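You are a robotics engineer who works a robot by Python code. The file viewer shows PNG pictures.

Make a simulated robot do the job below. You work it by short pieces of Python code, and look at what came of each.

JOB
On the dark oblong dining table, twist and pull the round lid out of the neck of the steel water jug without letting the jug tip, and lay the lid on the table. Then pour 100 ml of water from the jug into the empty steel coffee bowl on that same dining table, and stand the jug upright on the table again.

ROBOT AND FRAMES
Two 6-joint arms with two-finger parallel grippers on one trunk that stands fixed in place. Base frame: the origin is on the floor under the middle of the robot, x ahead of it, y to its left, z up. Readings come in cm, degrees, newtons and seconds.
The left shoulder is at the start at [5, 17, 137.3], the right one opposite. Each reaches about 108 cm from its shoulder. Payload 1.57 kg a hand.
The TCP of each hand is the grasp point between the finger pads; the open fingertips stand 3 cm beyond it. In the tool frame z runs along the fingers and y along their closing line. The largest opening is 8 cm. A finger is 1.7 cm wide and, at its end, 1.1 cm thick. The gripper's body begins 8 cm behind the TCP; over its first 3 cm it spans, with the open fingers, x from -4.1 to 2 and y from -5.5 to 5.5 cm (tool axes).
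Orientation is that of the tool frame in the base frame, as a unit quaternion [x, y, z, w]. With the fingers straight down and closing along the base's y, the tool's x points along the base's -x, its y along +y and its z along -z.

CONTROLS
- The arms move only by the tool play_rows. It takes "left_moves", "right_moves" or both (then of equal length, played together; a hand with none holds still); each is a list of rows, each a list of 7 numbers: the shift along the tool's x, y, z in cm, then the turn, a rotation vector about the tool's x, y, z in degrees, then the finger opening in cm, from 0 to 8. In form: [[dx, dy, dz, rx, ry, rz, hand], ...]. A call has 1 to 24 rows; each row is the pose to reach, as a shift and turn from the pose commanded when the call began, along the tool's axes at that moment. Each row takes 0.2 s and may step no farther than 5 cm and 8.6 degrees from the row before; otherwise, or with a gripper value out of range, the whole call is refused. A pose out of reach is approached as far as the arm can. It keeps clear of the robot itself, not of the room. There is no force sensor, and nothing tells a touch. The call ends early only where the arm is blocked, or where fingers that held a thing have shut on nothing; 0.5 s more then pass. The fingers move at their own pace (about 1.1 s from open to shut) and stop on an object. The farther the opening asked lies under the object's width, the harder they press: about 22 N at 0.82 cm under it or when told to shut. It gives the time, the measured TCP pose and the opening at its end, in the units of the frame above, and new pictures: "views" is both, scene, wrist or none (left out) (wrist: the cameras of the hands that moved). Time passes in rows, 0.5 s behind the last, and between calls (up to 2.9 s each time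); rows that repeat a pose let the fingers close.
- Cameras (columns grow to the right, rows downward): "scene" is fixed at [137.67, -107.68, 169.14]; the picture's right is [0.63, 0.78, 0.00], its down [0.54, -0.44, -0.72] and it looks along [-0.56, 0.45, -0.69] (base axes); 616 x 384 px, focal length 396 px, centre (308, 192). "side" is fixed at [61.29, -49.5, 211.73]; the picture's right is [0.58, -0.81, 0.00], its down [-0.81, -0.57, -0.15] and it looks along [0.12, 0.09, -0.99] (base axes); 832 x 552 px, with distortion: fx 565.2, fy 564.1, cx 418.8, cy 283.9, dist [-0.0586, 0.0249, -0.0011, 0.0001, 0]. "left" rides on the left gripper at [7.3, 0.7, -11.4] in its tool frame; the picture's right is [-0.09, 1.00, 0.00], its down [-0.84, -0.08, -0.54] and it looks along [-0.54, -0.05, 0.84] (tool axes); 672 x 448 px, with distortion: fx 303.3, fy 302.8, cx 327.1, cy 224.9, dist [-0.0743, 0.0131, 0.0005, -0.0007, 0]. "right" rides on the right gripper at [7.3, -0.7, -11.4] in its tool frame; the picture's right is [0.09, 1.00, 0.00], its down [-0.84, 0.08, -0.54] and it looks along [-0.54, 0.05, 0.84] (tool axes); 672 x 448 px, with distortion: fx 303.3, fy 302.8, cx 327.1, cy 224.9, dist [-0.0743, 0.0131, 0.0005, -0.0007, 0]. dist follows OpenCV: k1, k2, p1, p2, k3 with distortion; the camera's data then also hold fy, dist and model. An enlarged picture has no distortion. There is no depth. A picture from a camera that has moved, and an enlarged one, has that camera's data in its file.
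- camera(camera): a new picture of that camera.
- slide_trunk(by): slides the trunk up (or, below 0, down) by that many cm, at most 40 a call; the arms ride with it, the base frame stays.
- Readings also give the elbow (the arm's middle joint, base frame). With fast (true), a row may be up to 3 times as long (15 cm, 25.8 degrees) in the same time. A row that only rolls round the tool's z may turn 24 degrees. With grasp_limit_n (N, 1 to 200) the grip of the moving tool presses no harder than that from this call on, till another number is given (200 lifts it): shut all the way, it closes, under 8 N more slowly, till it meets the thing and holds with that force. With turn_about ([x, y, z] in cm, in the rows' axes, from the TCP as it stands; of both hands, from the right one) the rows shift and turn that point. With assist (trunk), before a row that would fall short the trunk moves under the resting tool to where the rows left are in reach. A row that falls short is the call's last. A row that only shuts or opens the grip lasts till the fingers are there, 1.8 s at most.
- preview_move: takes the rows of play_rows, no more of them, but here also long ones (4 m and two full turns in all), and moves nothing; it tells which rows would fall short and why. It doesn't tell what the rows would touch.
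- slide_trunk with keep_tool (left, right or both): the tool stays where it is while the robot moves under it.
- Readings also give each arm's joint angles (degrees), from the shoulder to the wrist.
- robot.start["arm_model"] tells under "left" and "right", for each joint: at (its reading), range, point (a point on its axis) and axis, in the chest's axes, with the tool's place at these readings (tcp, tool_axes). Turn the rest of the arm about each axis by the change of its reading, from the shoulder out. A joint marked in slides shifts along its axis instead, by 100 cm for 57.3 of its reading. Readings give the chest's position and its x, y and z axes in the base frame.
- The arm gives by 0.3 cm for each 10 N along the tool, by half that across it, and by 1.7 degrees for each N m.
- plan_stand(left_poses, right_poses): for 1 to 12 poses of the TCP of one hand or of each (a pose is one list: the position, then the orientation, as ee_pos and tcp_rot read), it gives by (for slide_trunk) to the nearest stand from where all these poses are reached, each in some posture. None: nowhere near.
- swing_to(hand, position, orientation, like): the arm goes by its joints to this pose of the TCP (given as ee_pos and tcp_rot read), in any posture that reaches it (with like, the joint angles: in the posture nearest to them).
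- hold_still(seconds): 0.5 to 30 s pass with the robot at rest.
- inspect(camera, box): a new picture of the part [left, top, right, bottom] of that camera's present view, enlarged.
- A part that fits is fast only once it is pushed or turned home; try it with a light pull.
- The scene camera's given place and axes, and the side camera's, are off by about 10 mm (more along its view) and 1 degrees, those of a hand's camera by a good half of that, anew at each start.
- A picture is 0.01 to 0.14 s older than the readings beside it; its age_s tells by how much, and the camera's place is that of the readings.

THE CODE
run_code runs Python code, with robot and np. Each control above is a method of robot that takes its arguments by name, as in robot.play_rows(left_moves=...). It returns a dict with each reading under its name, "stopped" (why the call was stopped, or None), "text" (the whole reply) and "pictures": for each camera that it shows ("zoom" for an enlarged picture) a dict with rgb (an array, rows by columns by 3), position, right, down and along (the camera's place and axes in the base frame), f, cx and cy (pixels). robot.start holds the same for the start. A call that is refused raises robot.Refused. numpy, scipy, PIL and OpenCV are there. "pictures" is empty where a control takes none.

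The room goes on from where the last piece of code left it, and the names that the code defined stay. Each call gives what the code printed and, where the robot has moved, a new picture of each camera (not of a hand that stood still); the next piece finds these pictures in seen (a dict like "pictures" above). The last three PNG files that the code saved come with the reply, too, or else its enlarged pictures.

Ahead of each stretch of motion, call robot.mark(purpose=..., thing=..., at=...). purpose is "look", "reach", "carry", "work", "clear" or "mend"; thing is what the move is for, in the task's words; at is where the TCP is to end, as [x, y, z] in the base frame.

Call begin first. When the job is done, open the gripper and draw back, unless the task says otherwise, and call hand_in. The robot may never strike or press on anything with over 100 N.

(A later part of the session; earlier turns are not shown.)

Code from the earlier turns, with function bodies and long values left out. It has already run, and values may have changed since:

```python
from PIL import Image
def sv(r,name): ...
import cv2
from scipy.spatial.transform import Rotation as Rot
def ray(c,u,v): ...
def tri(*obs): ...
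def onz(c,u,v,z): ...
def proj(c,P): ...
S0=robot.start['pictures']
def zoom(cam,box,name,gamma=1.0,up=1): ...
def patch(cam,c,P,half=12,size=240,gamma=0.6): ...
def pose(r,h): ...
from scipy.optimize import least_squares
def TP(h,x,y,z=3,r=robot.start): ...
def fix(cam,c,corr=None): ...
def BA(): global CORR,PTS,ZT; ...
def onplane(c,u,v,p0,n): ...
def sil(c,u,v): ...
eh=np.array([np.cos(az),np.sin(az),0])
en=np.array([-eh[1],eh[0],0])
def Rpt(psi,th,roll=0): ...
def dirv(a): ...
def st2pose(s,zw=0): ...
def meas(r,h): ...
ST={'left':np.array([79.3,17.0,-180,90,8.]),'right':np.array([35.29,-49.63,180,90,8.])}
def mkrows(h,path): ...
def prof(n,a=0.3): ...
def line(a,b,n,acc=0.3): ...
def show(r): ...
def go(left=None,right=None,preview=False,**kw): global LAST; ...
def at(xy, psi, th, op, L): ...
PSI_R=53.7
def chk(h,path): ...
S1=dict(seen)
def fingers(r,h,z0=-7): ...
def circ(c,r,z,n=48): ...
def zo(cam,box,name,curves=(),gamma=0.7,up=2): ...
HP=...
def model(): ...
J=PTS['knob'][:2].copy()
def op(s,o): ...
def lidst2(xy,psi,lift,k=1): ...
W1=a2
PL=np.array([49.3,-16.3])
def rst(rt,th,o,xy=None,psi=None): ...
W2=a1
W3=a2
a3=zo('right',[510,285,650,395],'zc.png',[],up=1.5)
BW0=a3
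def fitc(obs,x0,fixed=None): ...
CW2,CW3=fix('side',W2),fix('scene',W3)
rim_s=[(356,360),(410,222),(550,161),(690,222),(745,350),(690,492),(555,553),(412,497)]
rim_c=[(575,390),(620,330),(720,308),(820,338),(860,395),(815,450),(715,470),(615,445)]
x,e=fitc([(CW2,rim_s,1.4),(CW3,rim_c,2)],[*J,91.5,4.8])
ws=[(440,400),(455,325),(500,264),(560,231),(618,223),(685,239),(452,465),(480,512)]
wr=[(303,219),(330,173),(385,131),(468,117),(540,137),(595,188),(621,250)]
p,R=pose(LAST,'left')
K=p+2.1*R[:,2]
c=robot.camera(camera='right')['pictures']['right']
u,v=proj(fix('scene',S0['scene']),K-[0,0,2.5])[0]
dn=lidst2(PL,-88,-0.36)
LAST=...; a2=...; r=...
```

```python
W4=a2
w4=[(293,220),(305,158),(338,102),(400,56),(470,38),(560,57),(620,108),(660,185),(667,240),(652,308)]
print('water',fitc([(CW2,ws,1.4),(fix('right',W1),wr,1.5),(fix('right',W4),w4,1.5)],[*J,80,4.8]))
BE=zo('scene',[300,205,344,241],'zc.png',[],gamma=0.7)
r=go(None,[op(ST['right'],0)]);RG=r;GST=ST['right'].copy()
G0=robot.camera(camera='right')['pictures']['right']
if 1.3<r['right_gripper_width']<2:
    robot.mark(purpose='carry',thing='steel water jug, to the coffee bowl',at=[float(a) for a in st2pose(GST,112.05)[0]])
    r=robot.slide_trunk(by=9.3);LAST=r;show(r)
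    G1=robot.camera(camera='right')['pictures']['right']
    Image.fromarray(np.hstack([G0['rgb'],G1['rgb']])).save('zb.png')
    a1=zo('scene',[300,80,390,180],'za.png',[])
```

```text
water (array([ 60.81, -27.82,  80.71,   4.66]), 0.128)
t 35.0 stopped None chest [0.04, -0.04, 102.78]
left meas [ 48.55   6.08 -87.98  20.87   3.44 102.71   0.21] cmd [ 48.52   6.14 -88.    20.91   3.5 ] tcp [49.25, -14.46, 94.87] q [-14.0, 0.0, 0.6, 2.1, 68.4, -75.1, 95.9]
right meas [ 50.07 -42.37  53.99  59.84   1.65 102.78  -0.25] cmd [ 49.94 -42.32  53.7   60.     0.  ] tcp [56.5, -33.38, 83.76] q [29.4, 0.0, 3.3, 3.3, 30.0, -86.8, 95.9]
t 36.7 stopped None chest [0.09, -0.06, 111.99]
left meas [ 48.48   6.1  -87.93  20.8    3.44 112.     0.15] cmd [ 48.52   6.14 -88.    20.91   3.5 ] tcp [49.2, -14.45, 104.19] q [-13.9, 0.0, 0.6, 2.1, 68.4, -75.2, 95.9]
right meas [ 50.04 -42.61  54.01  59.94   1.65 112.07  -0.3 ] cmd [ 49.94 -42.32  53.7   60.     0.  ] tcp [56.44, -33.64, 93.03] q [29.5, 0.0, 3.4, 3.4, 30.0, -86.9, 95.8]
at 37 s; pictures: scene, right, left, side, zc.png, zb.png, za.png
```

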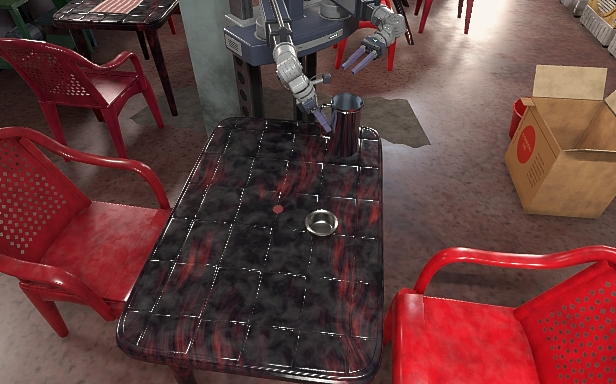

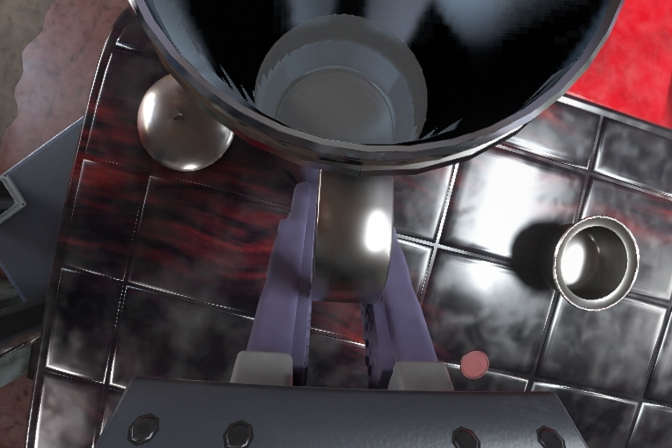

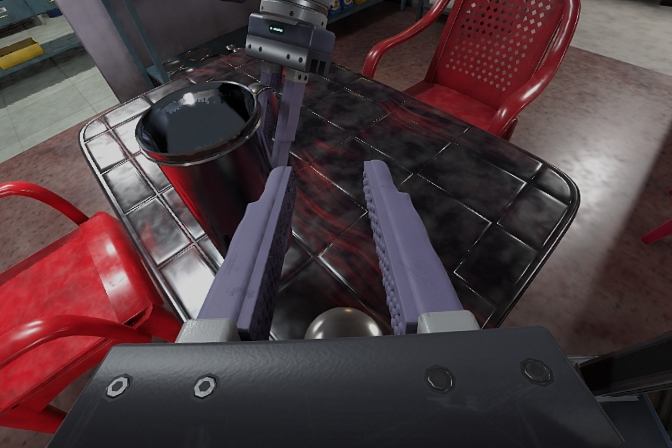

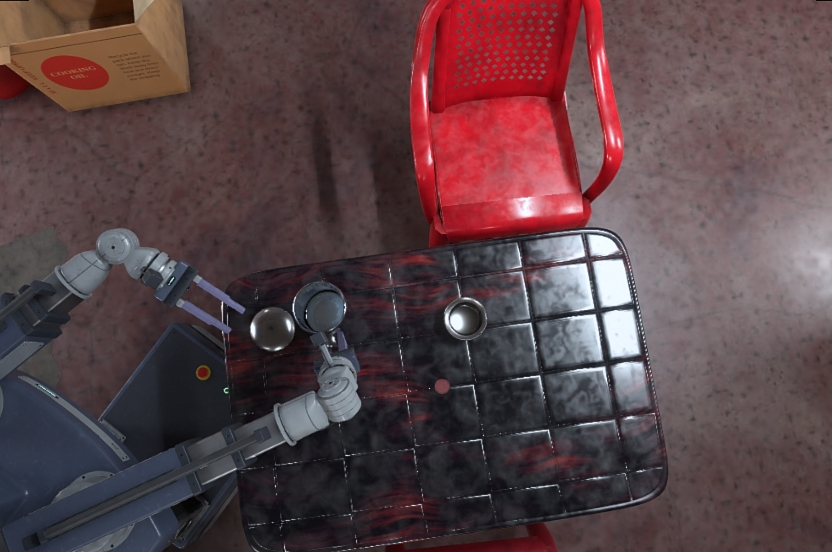

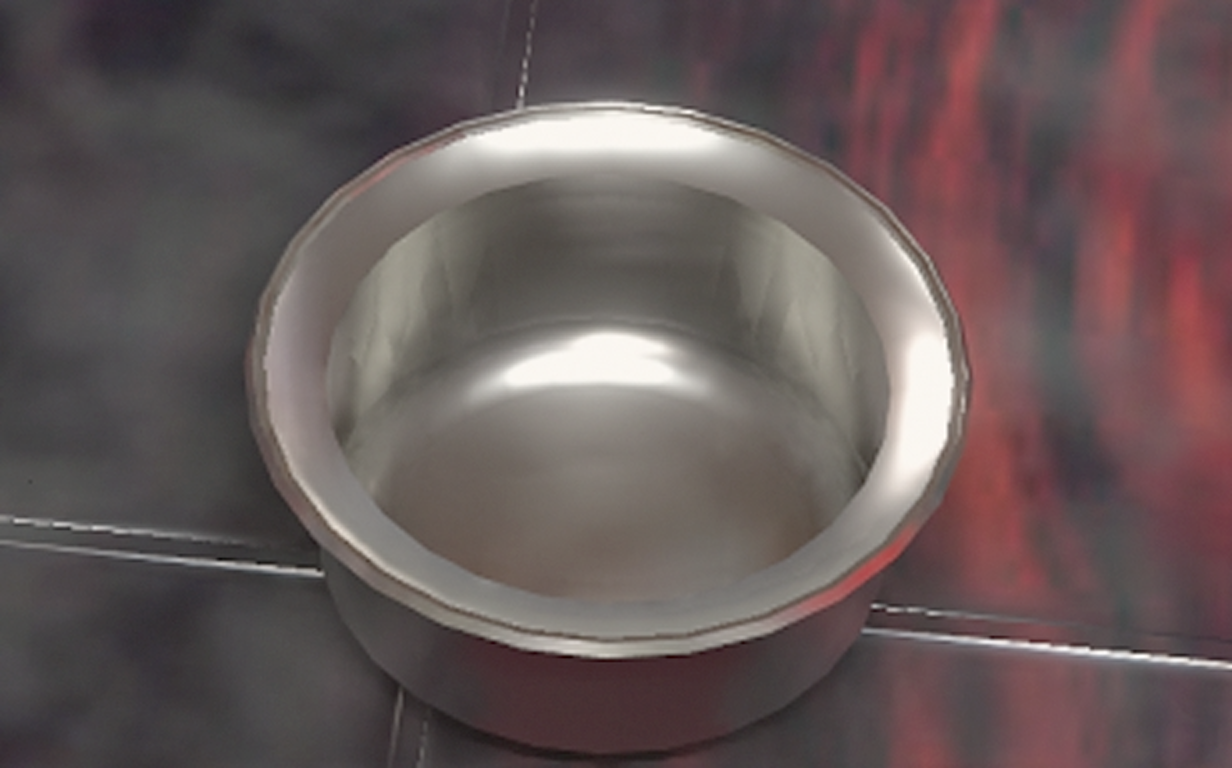

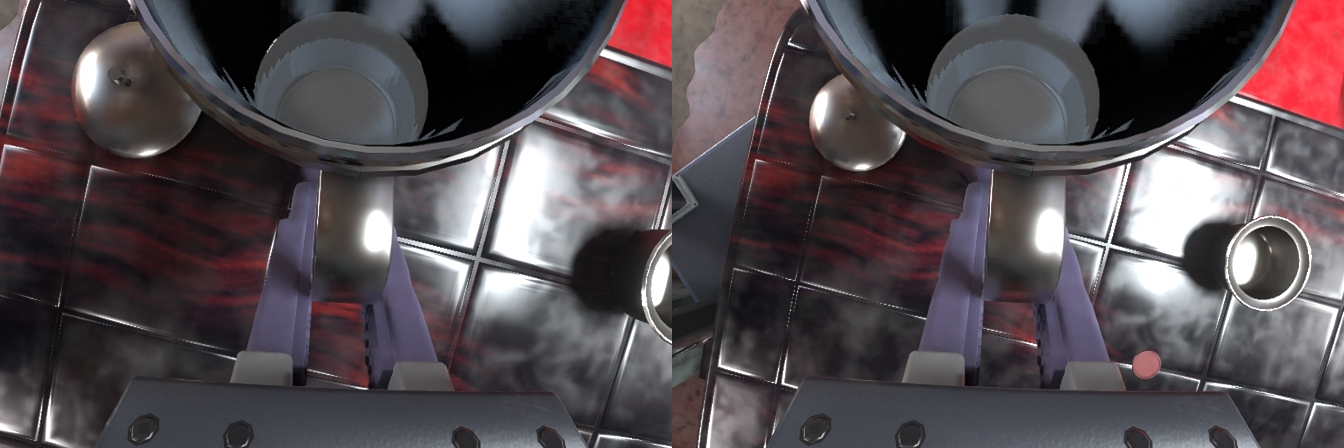

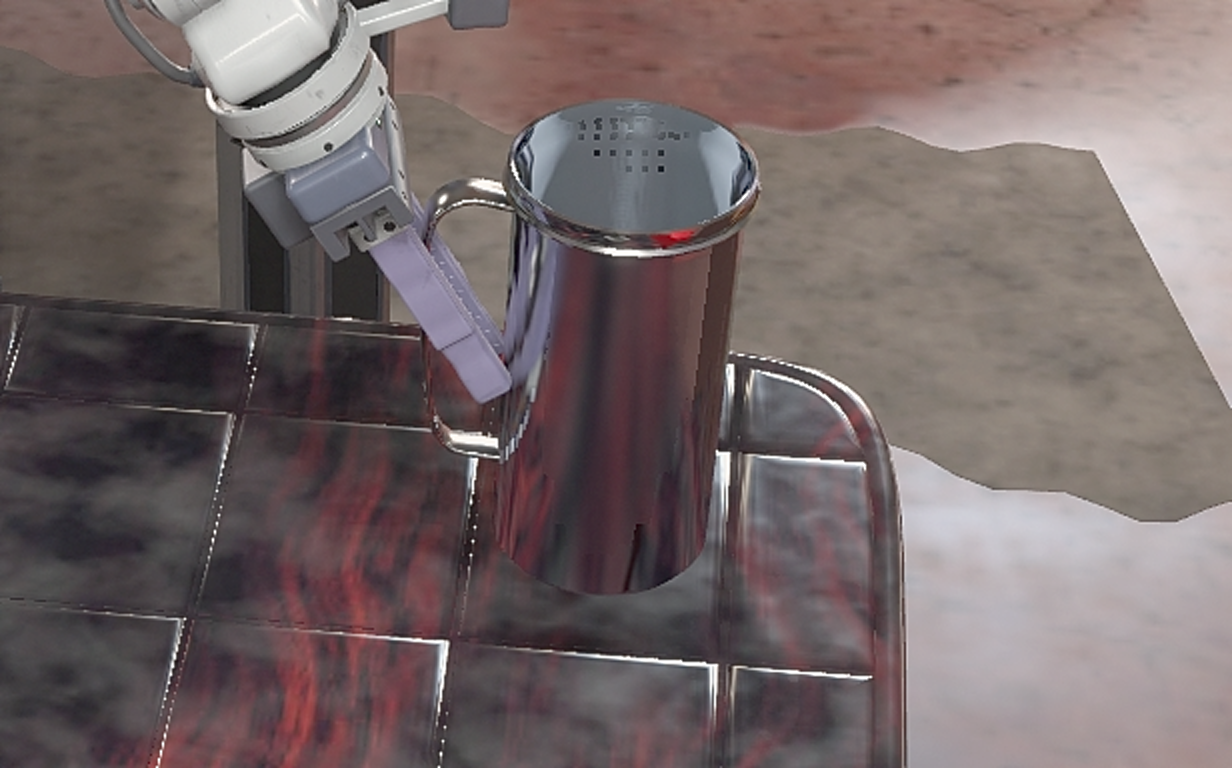

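```python
B1=zo('right',[540,208,655,318],'za.png',[],up=2,gamma=0.6)
B2=zo('side',[438,292,492,346],'zb.png',[],up=1.5,gamma=0.7)
B3=zo('right',[245,0,440,150],'zc.png',[],up=2,gamma=0.7)
```

```text
at 37 s; pictures: za.png, zb.png, zc.png
```

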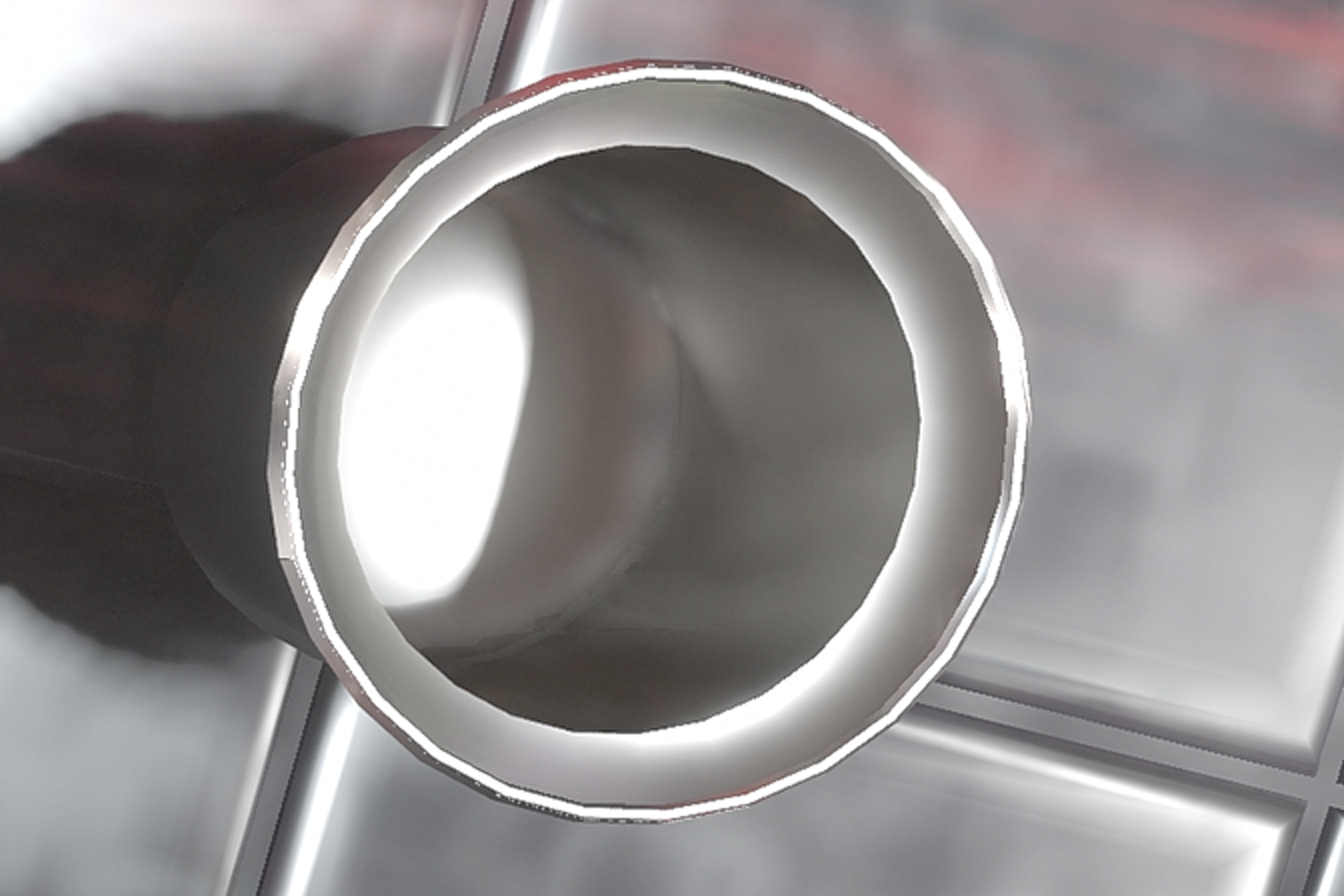

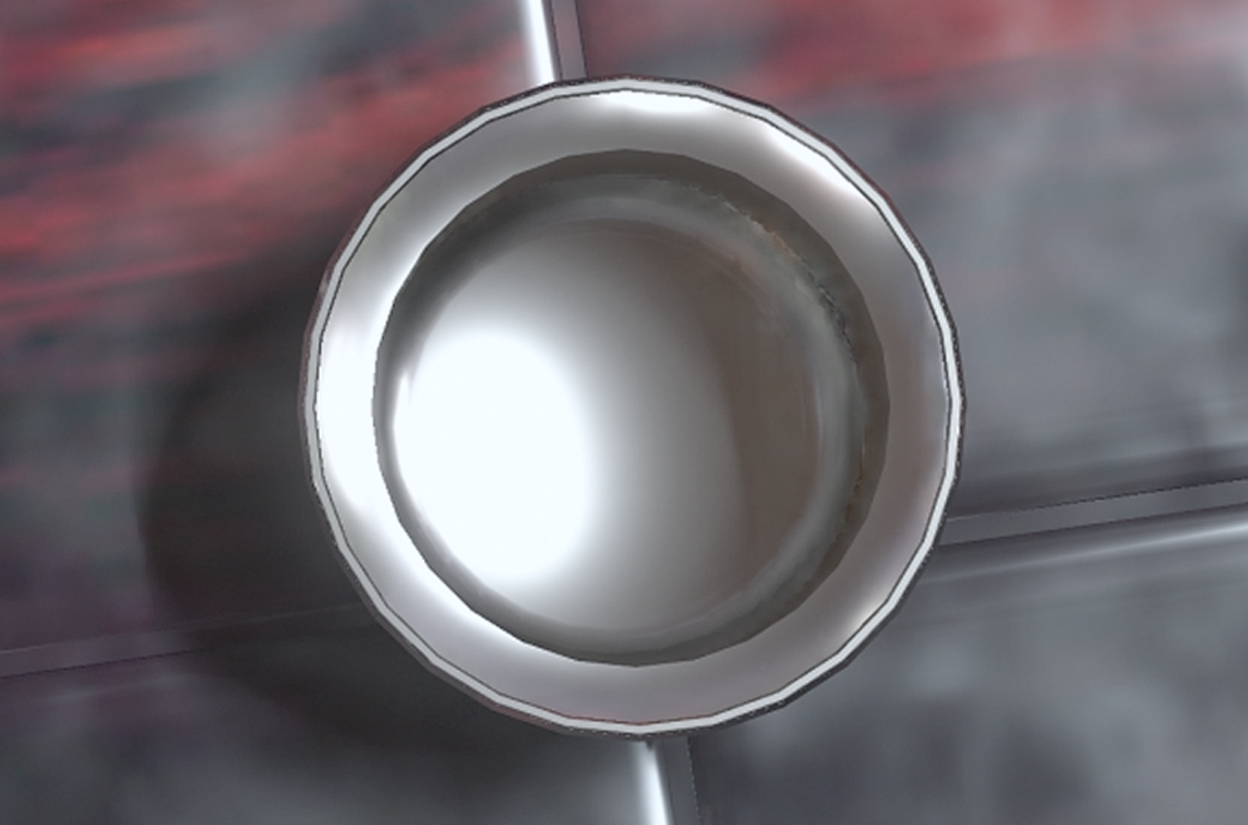

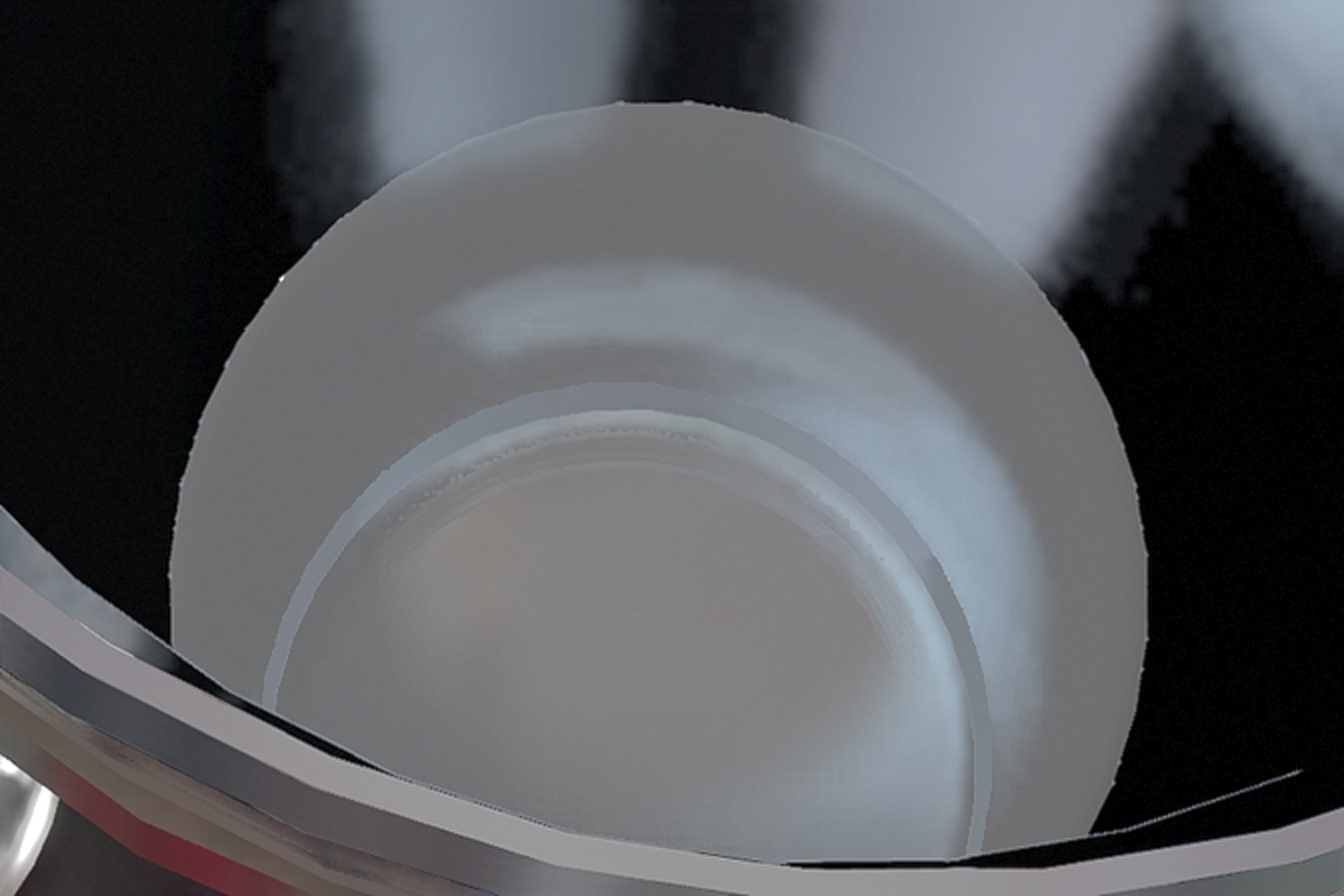

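```python
CB1,CB2,CBE,CB0=fix('right',B1),fix('side',B2),fix('scene',BE),fix('right',BW0)
in_r=[(340,460),(360,340),(440,228),(560,158),(690,149),(800,195),(890,290),(921,420),(902,520),(830,645),(705,721),(575,730),(460,685),(375,590)]
in_s=[(373,410),(392,310),(440,235),(520,172),(625,150),(755,182),(845,265),(889,400),(860,530),(765,630),(640,666),(510,635),(410,540)]
in_c=[(326,395),(350,305),(440,213),(610,172),(770,213),(865,305),(889,400),(850,500),(750,575),(600,604),(460,568),(370,495)]
x,e=fitc([(CB1,in_r,2),(CB2,in_s,1.5),(CBE,in_c,2)],[78.5,-53,76,4]);print('inner top',x,e);BI=x
print('fixed only',fitc([(CB2,in_s,1.5),(CBE,in_c,2)],[78.5,-53,76,4]))
loc={}
for n,o in (('r',(CB1,in_r,2)),('s',(CB2,in_s,1.5)),('c',(CBE,in_c,2))):
    loc[n],e=fitc([o],x,{2:x[2]});print(n,loc[n],e)
def rel(n,C,pts,up,z): return np.array([np.linalg.norm(onz(C,u/up,v/up,z)[:2]-loc[n][:2]) for u,v in pts])
rim_r=[(288,470),(330,280),(480,125),(650,73),(810,100),(935,190),(1018,420),(945,655),(750,795),(585,811),(425,745)]
rim_s2=[(311,405),(385,195),(625,85),(880,205),(954,400),(885,610),(640,727),(380,610)]
rim_c2=[(263,375),(610,106),(962,378),(610,641),(380,165),(840,170),(380,580),(850,570)]
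for z in (76,76.1,76.2,76.3,76.4): print('rim',z,rel('r',CB1,rim_r,2,z).std().round(3),rel('c',CBE,rim_c2,2,z),rel('s',CB2,rim_s2,1.5,z).mean().round(2))
cor_r=[(580,205),(640,265),(678,345),(680,440),(650,530),(590,600),(510,645)]
cor_s=[(520,190),(630,174),(745,215),(830,300),(865,420),(845,510)]
cor_c=[(400,390),(500,335),(610,318),(720,335),(820,395)]
for z in (72.3,72.5,72.7,72.9): print('corner',z,rel('r',CB1,cor_r,2,z),rel('s',CB2,cor_s,1.5,z),rel('c',CBE,cor_c,2,z))
out_c=[(322,570),(345,630),(400,685),(480,728),(600,753),(720,735),(810,685),(862,625)]
out_r=[(150,425),(170,310),(260,190),(420,127),(165,510),(215,590),(300,650)]
for z in (72.1,72.3,72.5,72.7): print('outer foot',z,rel('c',CBE,out_c,2,z),rel('r',CB1,out_r,2,z))
def Vjug(phi,r=4.75,H=19.1,rl=4.87):
    x=np.linspace(-r,r,2001);h=np.clip(H-(rl-x)*np.tan(np.radians(phi)),0,None);return float(np.sum(h*2*np.sqrt(np.maximum(r*r-x*x,0)))*(x[1]-x[0]))
V0=np.pi*4.75**2*8.4;print(V0,[(p,round(V0-Vjug(p))) for p in range(62,73)])
```

```text
inner top [ 78.52 -53.11  76.18   4.05] 0.133
fixed only (array([ 78.58, -53.11,  76.26,   4.06]), 0.046)
r [ 78.45 -53.16  76.18   4.04] 0.037
s [ 78.6  -53.1   76.18   4.06] 0.032
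c [ 78.52 -53.08  76.18   4.07] 0.058
rim 76 0.349 [5.   5.58 5.14 4.62 5.47 5.58 4.84 4.72] 5.07
rim 76.1 0.281 [4.99 5.49 5.12 4.7  5.4  5.5  4.9  4.77] 5.07
rim 76.2 0.212 [4.99 5.4  5.11 4.78 5.33 5.43 4.97 4.82] 5.07
rim 76.3 0.144 [4.99 5.31 5.1  4.86 5.26 5.35 5.03 4.87] 5.06
rim 76.4 0.077 [4.99 5.21 5.09 4.94 5.19 5.28 5.09 4.93] 5.06
corner 72.3 [4.09 4.34 4.58 4.68 4.72 4.62 4.43] [4.12 4.16 4.14 4.17 4.14 4.01] [4.33 4.5  4.63 4.69 4.58]
corner 72.5 [3.97 4.17 4.39 4.47 4.52 4.44 4.29] [4.1  4.13 4.1  4.14 4.12 3.99] [4.21 4.34 4.45 4.53 4.45]
corner 72.7 [3.85 4.01 4.19 4.27 4.32 4.27 4.16] [4.09 4.11 4.07 4.1  4.09 3.98] [4.09 4.18 4.28 4.36 4.33]
corner 72.9 [3.74 3.85 4.   4.06 4.13 4.1  4.03] [4.07 4.08 4.04 4.07 4.07 3.96] [3.98 4.02 4.1  4.2  4.21]
outer foot 72.1 [4.12 3.99 3.76 3.59 3.54 3.61 3.77 3.98] [3.57 3.53 3.69 4.12 3.72 3.9  4.15]
outer foot 72.3 [4.13 4.05 3.87 3.73 3.7  3.75 3.86 4.02] [3.72 3.69 3.79 4.11 3.84 3.96 4.14]
outer foot 72.5 [4.15 4.11 3.97 3.87 3.86 3.88 3.95 4.06] [3.87 3.84 3.9  4.11 3.96 4.03 4.13]
outer foot 72.7 [4.17 4.18 4.08 4.01 4.02 4.02 4.04 4.1 ] [4.02 4.   4.01 4.12 4.08 4.11 4.14]
595.4103476716056 [(62, -109), (63, -81), (64, -51), (65, -20), (66, 12), (67, 44), (68, 77), (69, 109), (70, 141), (71, 173), (72, 204)]
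at 37 s; pictures: none, as the robot has not moved
```

```python
BC=np.array([78.55,-53.1]);JG=np.array([60.70,-27.80])
pg,Rg=pose(RG,'right');dg=np.r_[dirv(53.9),0]
toT=lambda P:(np.atleast_2d(P)-pg)@Rg
LIP=toT(np.r_[JG,91.4]+5.0*dg)[0];print('lip in tool',LIP)
BODY=np.vstack([toT(circ(JG,4.9,z,24)) for z in np.linspace(72.12,91.4,12)])
AX=Rg.T@[0,0,1]
def pst(lipxy,phi,psi=PSI_R):
    s=np.array([0,0,psi,60+phi,0.]);p,R=st2pose(s);s[:2]=np.array(lipxy)-(p+R@LIP)[:2];return s
def lipof(s,zw): p,R=st2pose(s,zw);return p+R@LIP
def clear(path,zw):
    o=[]
    for s in path:
        p,R=st2pose(s,zw);P=p+BODY@R.T
        dr=np.maximum(0,np.linalg.norm(P[:,:2]-BC,axis=1)-5.3);dz=np.maximum(0,P[:,2]-76.5)
        o.append((P[:,2].min()-72.15,np.hypot(dr,dz).min()))
    o=np.array(o);print('table',o[:,0]);print('bowl',o[:,1])
def jugstate(r):
    p,R=pose(r,'right');a=R@AX;L=p+R@LIP
    print('tilt %.2f'%np.degrees(np.arccos(a[2])),'lip',L,'along %.2f across %.2f'%((L[:2]-BC)@dirv(PSI_R),(L[:2]-BC)@dirv(PSI_R+90)),'low %.2f'%((p+BODY@R.T)[:,2].min()-72.15))
L0=lipof(ST['right'],112.05)[:2];LT=BC-1.3*dirv(PSI_R)
pR=[pst(L0+(LT-L0)*s,61.5*k) for s,k in zip(prof(24,.4),prof(24,.4)**1.25)]
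chk('right',pR);clear(pR,112.0);print(lipof(pR[-1],112.0));go(None,pR,preview=True)
clear([pst(LT,p) for p in (61.5,65,69,71)],108.2);print([lipof(pst(LT,p),108.2) for p in (65,69)])
jugstate(LAST)
```

```text
lip in tool [14.2   0.09 -0.59]
right reach 51.7 81.5 bend 86.6 94.5
table [9.08 8.95 8.65 8.19 7.58 6.83 5.99 5.11 4.25 3.46 2.78 2.24 1.85 1.62 1.58 1.73 2.06 2.54 3.12 3.72 4.28 4.74 5.03 5.13]
bowl [21.05 20.53 19.67 18.46 16.95 15.22 13.36 11.49  9.63  8.    6.72  5.51  4.69  4.09  3.8   3.91  4.1   4.66  5.09  5.69  6.18  6.57  6.82  6.9 ]
[ 77.78 -54.15  86.32]
right max step [2.11 4.07]
every row is in reach
table [1.33 2.38 3.73 4.47]
bowl [3.59 4.01 4.48 4.76]
[array([ 77.78, -54.15,  82.51]), array([ 77.78, -54.15,  82.62])]
tilt 0.11 lip [ 63.6  -24.01 100.65] along 14.59 across 29.27 low 9.22
at 37 s; pictures: scene, side
```

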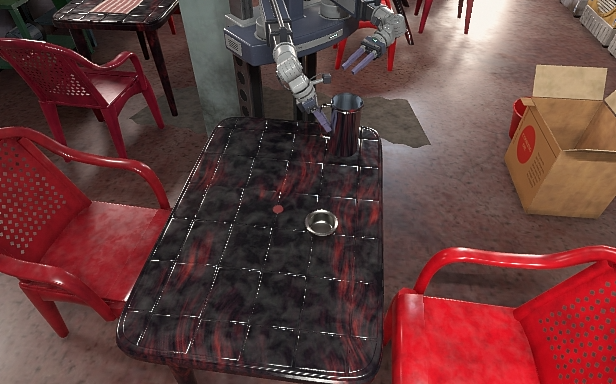

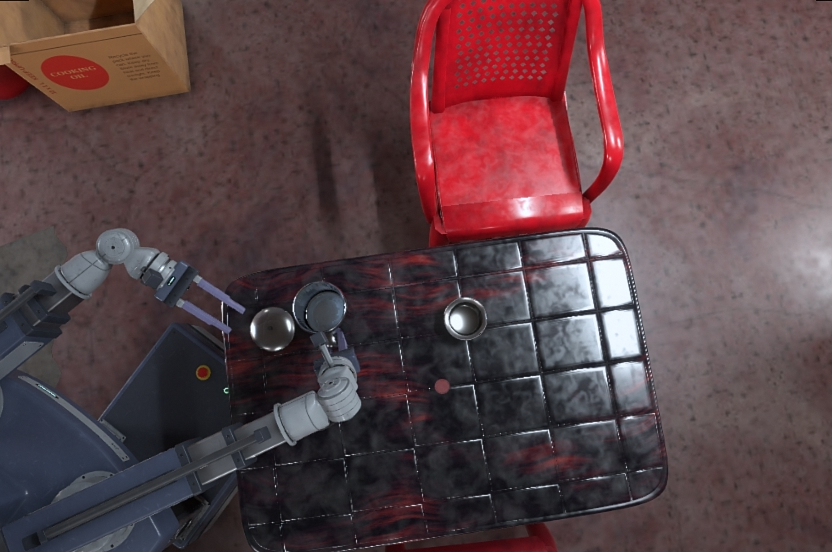

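```python
robot.mark(purpose='carry',thing='steel water jug, to the coffee bowl',at=[float(a) for a in st2pose(pR[-1],108.3)[0]])
r=go(None,pR);jugstate(r)
def jugcurves(r):
    p,R=pose(r,'right');return [p+toT(circ(JG,4.87,91.4))@R.T,p+toT(circ(JG,4.88,72.15))@R.T]
a1=zo('scene',[255,150,365,245],'za.png',jugcurves(r))
```

```text
t 41.9 stopped None chest [0.13, -0.1, 111.99]
left meas [ 48.52   6.06 -87.93  20.8    3.44 111.99   0.15] cmd [ 48.52   6.14 -88.    20.91   3.5 ] tcp [49.24, -14.49, 104.18] q [-13.9, 0.0, 0.6, 2.1, 68.5, -75.2, 95.9]
right meas [ 77.41 -54.66  53.47 121.91   1.65 111.91  -0.1 ] cmd [ 77.16 -54.83  53.7  121.5    0.  ] tcp [70.46, -63.99, 93.24] q [27.5, 0.0, 11.9, 11.9, -31.6, -94.7, 97.7]
tilt 62.07 lip [ 77.88 -54.1   86.23] along -1.20 across -0.06 low 5.16
at 42 s; pictures: scene, right, side, za.png
```

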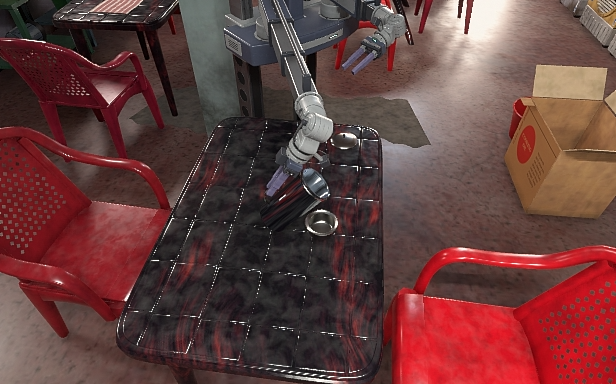

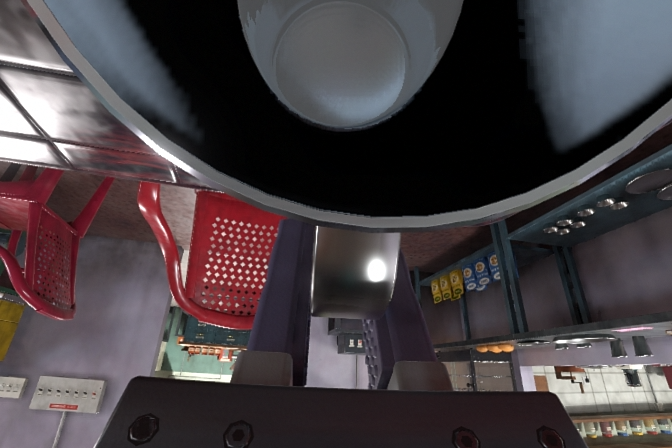

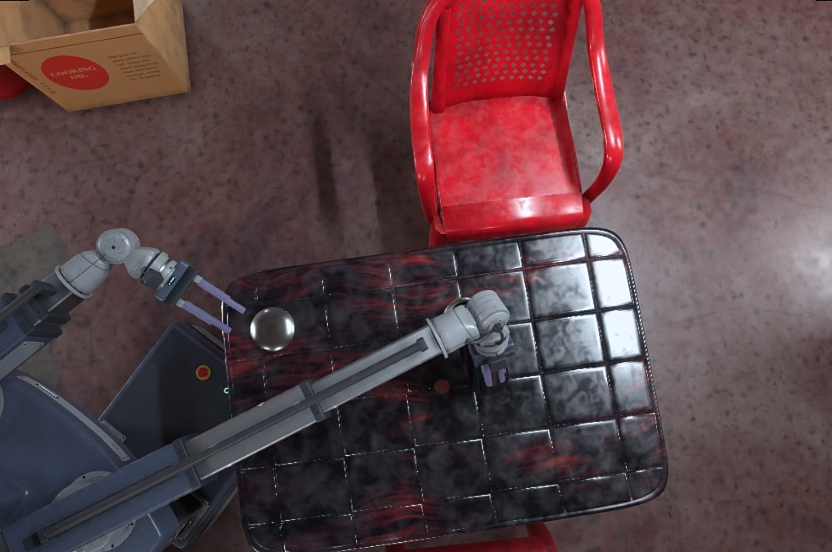

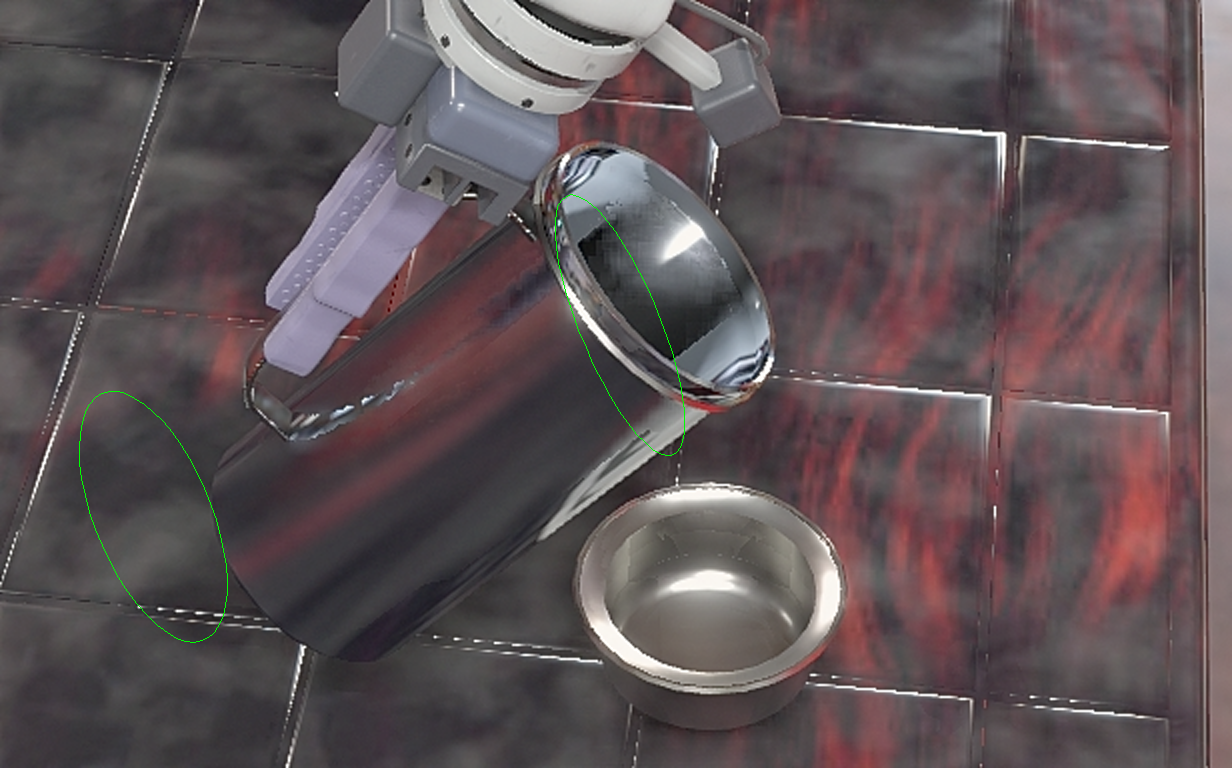

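```python
R5=LAST
P1=zo('scene',[255,150,365,245],'za.png',[circ(loc['c'][:2],4.07,76.18)],gamma=0.5)
P2=zo('right',[0,0,672,448],'zb.png',[],gamma=0.55)
P3=zo('left',[60,0,300,160],'zc.png',[],gamma=0.55)
```

```text
at 42 s; pictures: za.png, zb.png, zc.png
```

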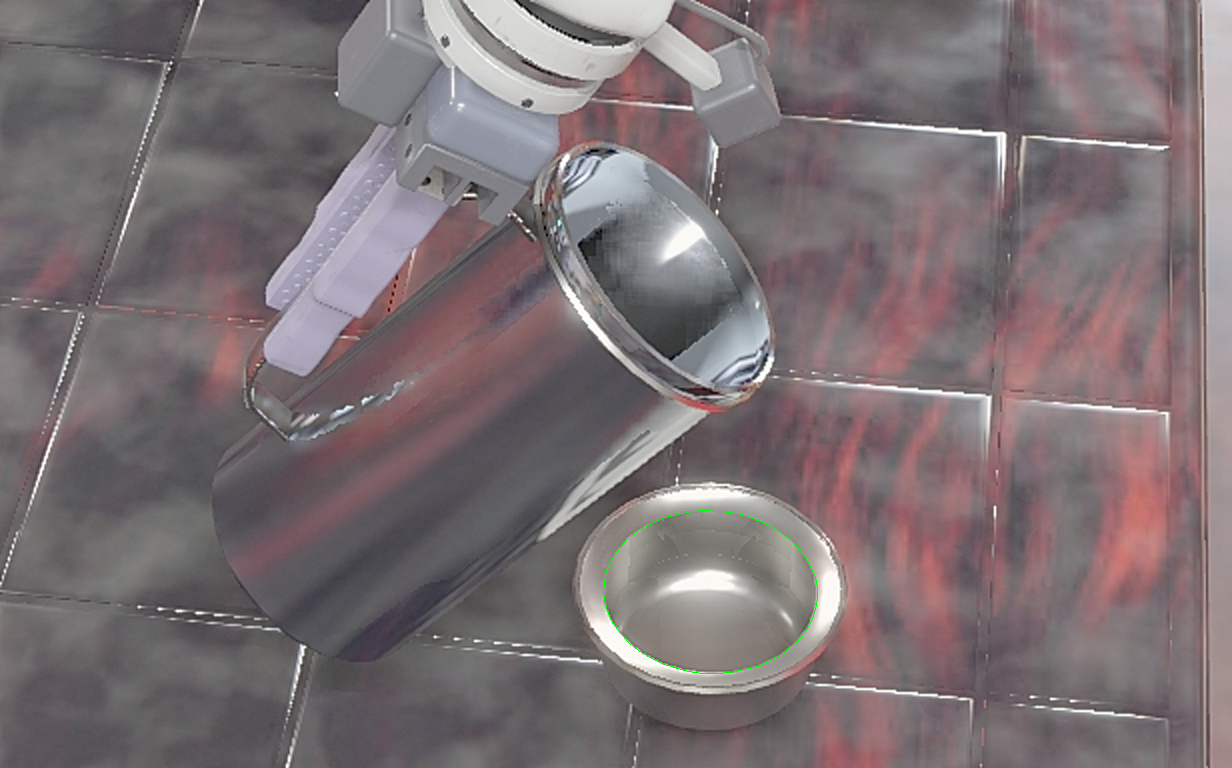

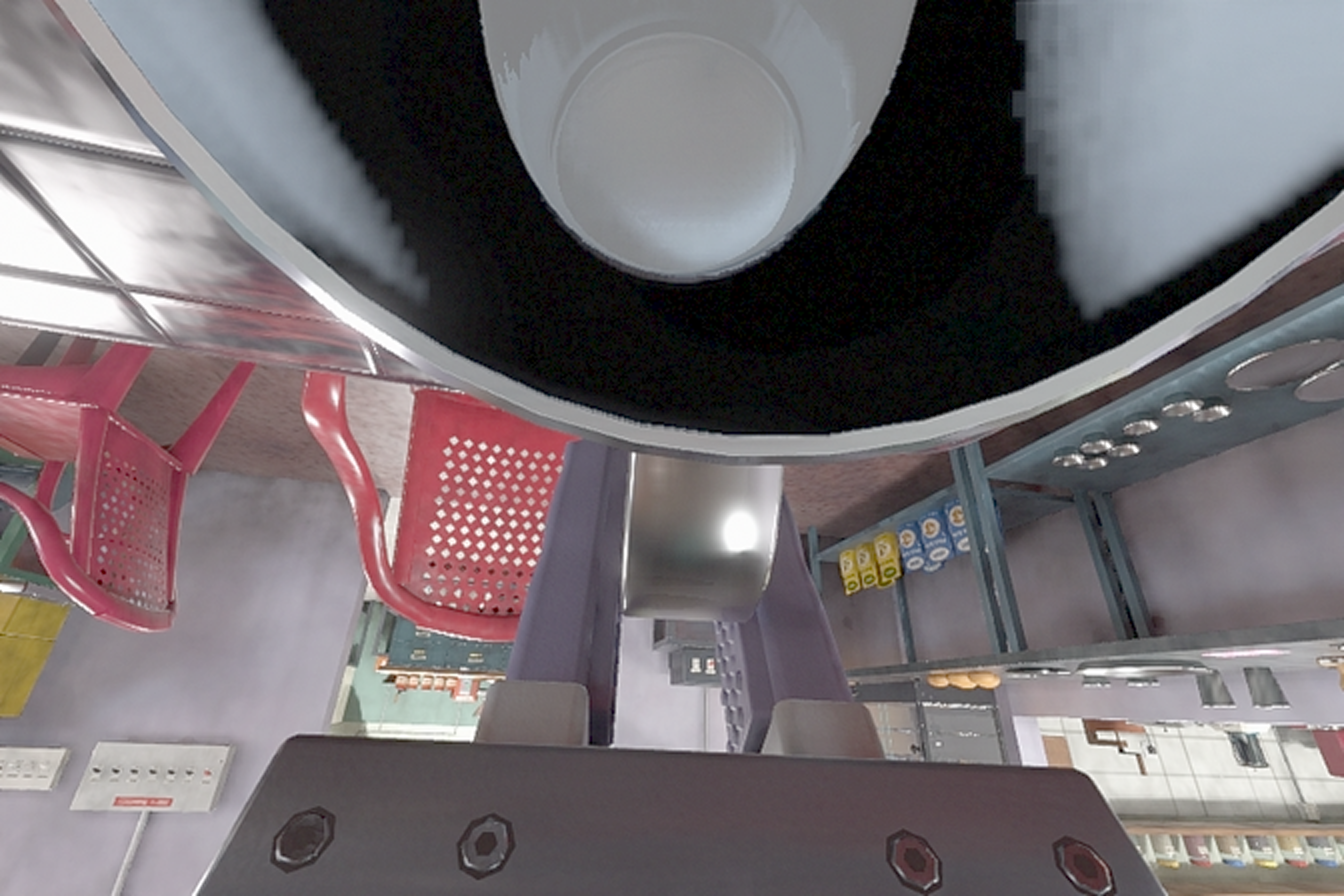

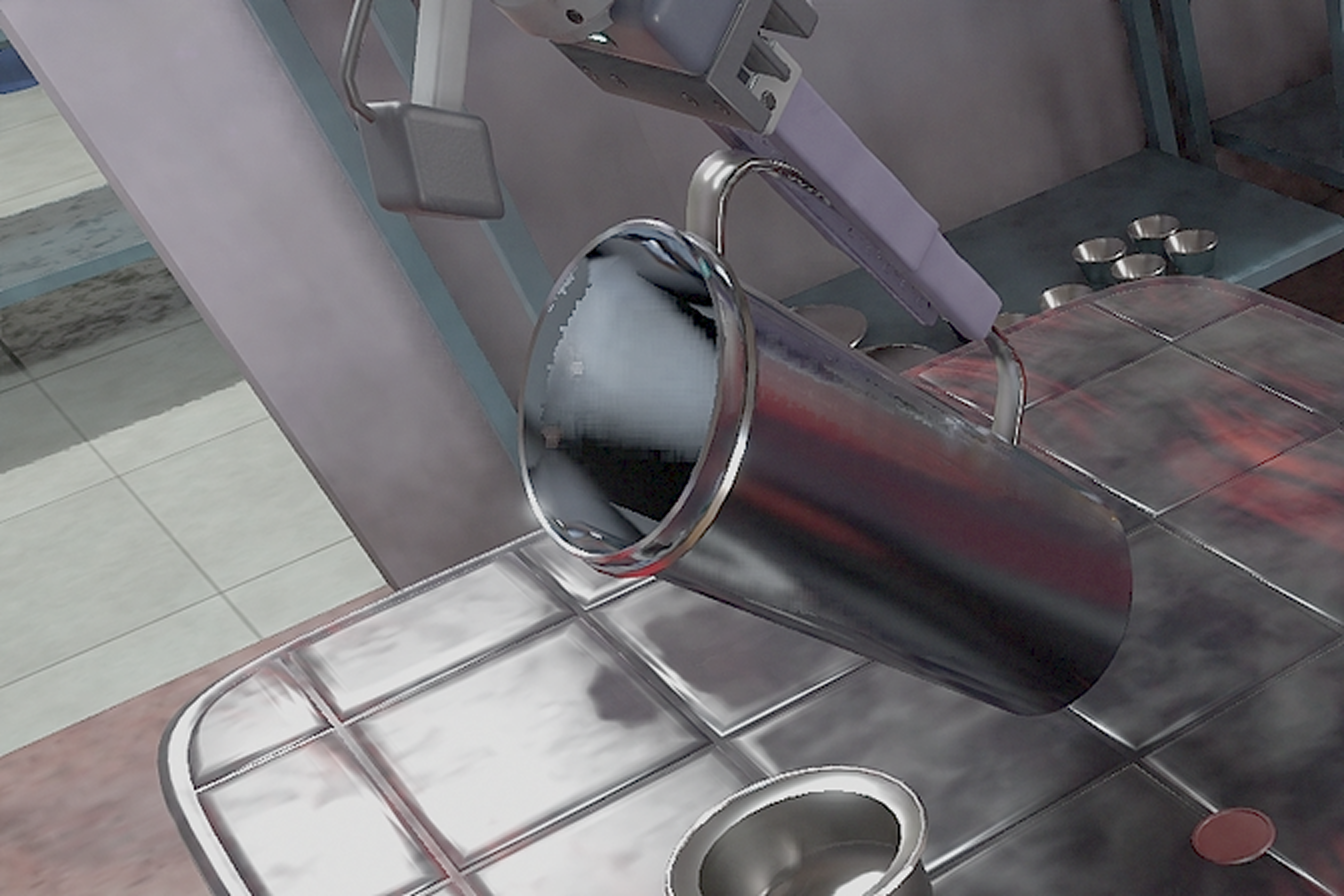

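```python
# jug pose: rim centre c(3), tilt phi about the across axis, side tilt sg
def jframe(x,psi=None):
    psi=PSI_R if psi is None else psi
    d=np.r_[dirv(psi),0];n=np.r_[dirv(psi+90),0]
    R=Rot.from_rotvec(d*np.radians(x[4])).as_matrix()@Rot.from_rotvec(n*np.radians(x[3])).as_matrix()
    return np.array(x[:3]),R@np.stack([d,n,[0,0,1]],1)
def jcirc(x,r,h,n=180):
    c,R=jframe(x);a=np.linspace(0,2*np.pi,n+1)
    return c+np.stack([r*np.cos(a),r*np.sin(a),np.full(n+1,h)],1)@R.T
def dcurve(C,P,uv,up):
    Q=proj(C,P);p=np.array(uv)/up
    A,Bq=Q[:-1],Q[1:];t=np.clip(((p-A)*(Bq-A)).sum(1)/np.maximum(((Bq-A)**2).sum(1),1e-9),0,1)
    D=np.linalg.norm(A+t[:,None]*(Bq-A)-p,axis=1);dep=(P[:-1]-C['position'])@C['along'];D[dep<1]=1e9
    i=D.argmin();return D[i]*dep[i]/C['f']
def fitjug(circs,sils,x0):
    def res(x):
        r=[];c,R=jframe(x)
        for C,pts,up,rad,h in circs:
            P=jcirc(x,rad,h);r+=[dcurve(C,P,p,up) for p in pts]
        for C,pts,up in sils:
            for u,v in pts:
                o,d=ray(C,u/up,v/up);n=np.cross(d,R[:,2]);n/=np.linalg.norm(n);r.append(abs((c-o)@n)-4.88)
        return r
    s=least_squares(res,x0);return s.x,np.array(s.fun)
C1,C2,C3=fix('scene',P1),fix('right',P2),fix('left',P3)
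print('left cam check: dot',proj(C3,PTS['m0'])*2,'(1232,834)','m4',proj(C3,PTS['m4'])*2,'(1135,757)')
rimc=[(546,200),(560,160),(600,145),(680,180),(745,262),(772,345),(755,385),(720,393),(650,358),(580,280)]
basec=[(213,490),(228,560),(275,622),(345,660)]
silc=[(300,387),(400,307),(490,237),(450,604),(540,538),(680,437)]
riml=[(645,224),(575,272),(523,400),(535,505),(600,556),(670,515),(720,400),(716,290)]
basel=[(1125,540),(1130,610),(1095,680),(1035,715)]
sill=[(800,317),(950,398),(1070,465),(700,594),(850,652),(980,703)]
rimr=[(110,10),(200,155),(340,298),(480,372),(650,430),(820,431),(1000,393),(1180,312),(1330,200)]
x0=[*(BC+[0,0]),91,45,0]
x,f=fitjug([(C1,rimc,2,4.95,0),(C1,basec,2,4.85,-19.2),(C3,riml,2,4.95,0),(C3,basel,2,4.85,-19.2)],[(C1,silc,2),(C3,sill,2)],x0);print(x,f.std(),np.abs(f).max())
x,f=fitjug([(C1,rimc,2,4.95,0),(C1,basec,2,4.85,-19.2),(C2,rimr,2,4.83,0)],[(C1,silc,2)],x0);print(x,f.std(),np.abs(f).max())
XJ=x
c,Rj=jframe(x);print('lowest',jcirc(x,4.88,-19.25)[:,2].min()-72.15,'lip',c+5*Rj[:,0],'along',((c+5*Rj[:,0])[:2]-BC)@dirv(PSI_R))
p,R=pose(R5,'right')
# jug in tool (x,z), before and now
c0=toT(np.r_[JG,91.4])[0];a0=AX;c1=(c-p)@R;a1_=Rj[:,2]@R
ang=np.arctan2(a1_[2],a1_[0])-np.arctan2(a0[2],a0[0]);print('turn in grip',np.degrees(ang),c0,c1,a0,a1_)
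M=np.array([[np.cos(ang),-np.sin(ang)],[np.sin(ang),np.cos(ang)]])
pv=np.linalg.solve(np.eye(2)-M,c1[[0,2]]-M@c0[[0,2]]);print('pivot tool x,z',pv)
PV=p+R@[pv[0],0,pv[1]];print('pivot in jug (fwd,side,up from rim)',(PV-c)@Rj)
```

```text
left cam check: dot [[1235.23  836.99]] (1232,834) m4 [[1137.93  761.84]] (1135,757)
[ 77.45 -54.87  93.5   42.41   0.52] 0.13748279432892382 0.40219514970631204
[ 77.43 -54.87  93.25  41.4    3.25] 0.10734586142522666 0.3283922207637724
lowest 3.451164292267336 lip [ 79.5  -51.73  89.95] along 1.664054231971203
turn in grip -20.62163838155583 [ 9.88  0.08 -3.1 ] [ 9.74  0.17 -6.08] [ 0.5  -0.   -0.86] [ 0.17  0.04 -0.99]
pivot tool x,z [ 1.62 -4.21]
pivot in jug (fwd,side,up from rim) [-7.69  0.35 -3.19]
at 42 s; pictures: none, as the robot has not moved
```

```python
H1=zo('left',[175,10,255,90],'za.png',[],gamma=0.5)
im=S1['right']['rgb'][0:180,290:420]
im=cv2.resize((255*(im/255.)**0.45).astype(np.uint8),None,fx=5,fy=5,interpolation=cv2.INTER_CUBIC)
im2=im.copy()
Cc=fix('right',S1['right'])
for s in(-1,1):
    Q=(proj(Cc,np.r_[60.69,-27.88,72]+s*.85*en+HP[:,:1]*eh+HP[:,1:]*[0,0,1])-[290,0])*5
    for q,h in zip(Q,HP):
        cv2.circle(im2,tuple(q.round().astype(int)),3,(0,255,0),-1)
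        if s>0: cv2.putText(im2,'%.1f'%h[1],tuple((q+[10,0]).round().astype(int)),0,0.5,(0,255,0))
Image.fromarray(np.hstack([im,im2])).save('zb.png')
H2=zo('right',[280,200,430,350],'zc.png',[],gamma=0.5,up=1.5)
import os;print(os.listdir('.'))
```

```text
['za.png', 'z6.png', 'now.json', '.link', 'z9.png', 'm0.png', '.new', '.mark', '.shown', 'z8.png', 'z3.png', 'z1.png', 'm1.png', 'ft.png', 'z4.png', 'printed.txt', 'z5.png', 'pics', 'z7.png', 'z2.png', 'zc.png', 'zb.png']
at 42 s; pictures: za.png, zb.png, zc.png
```

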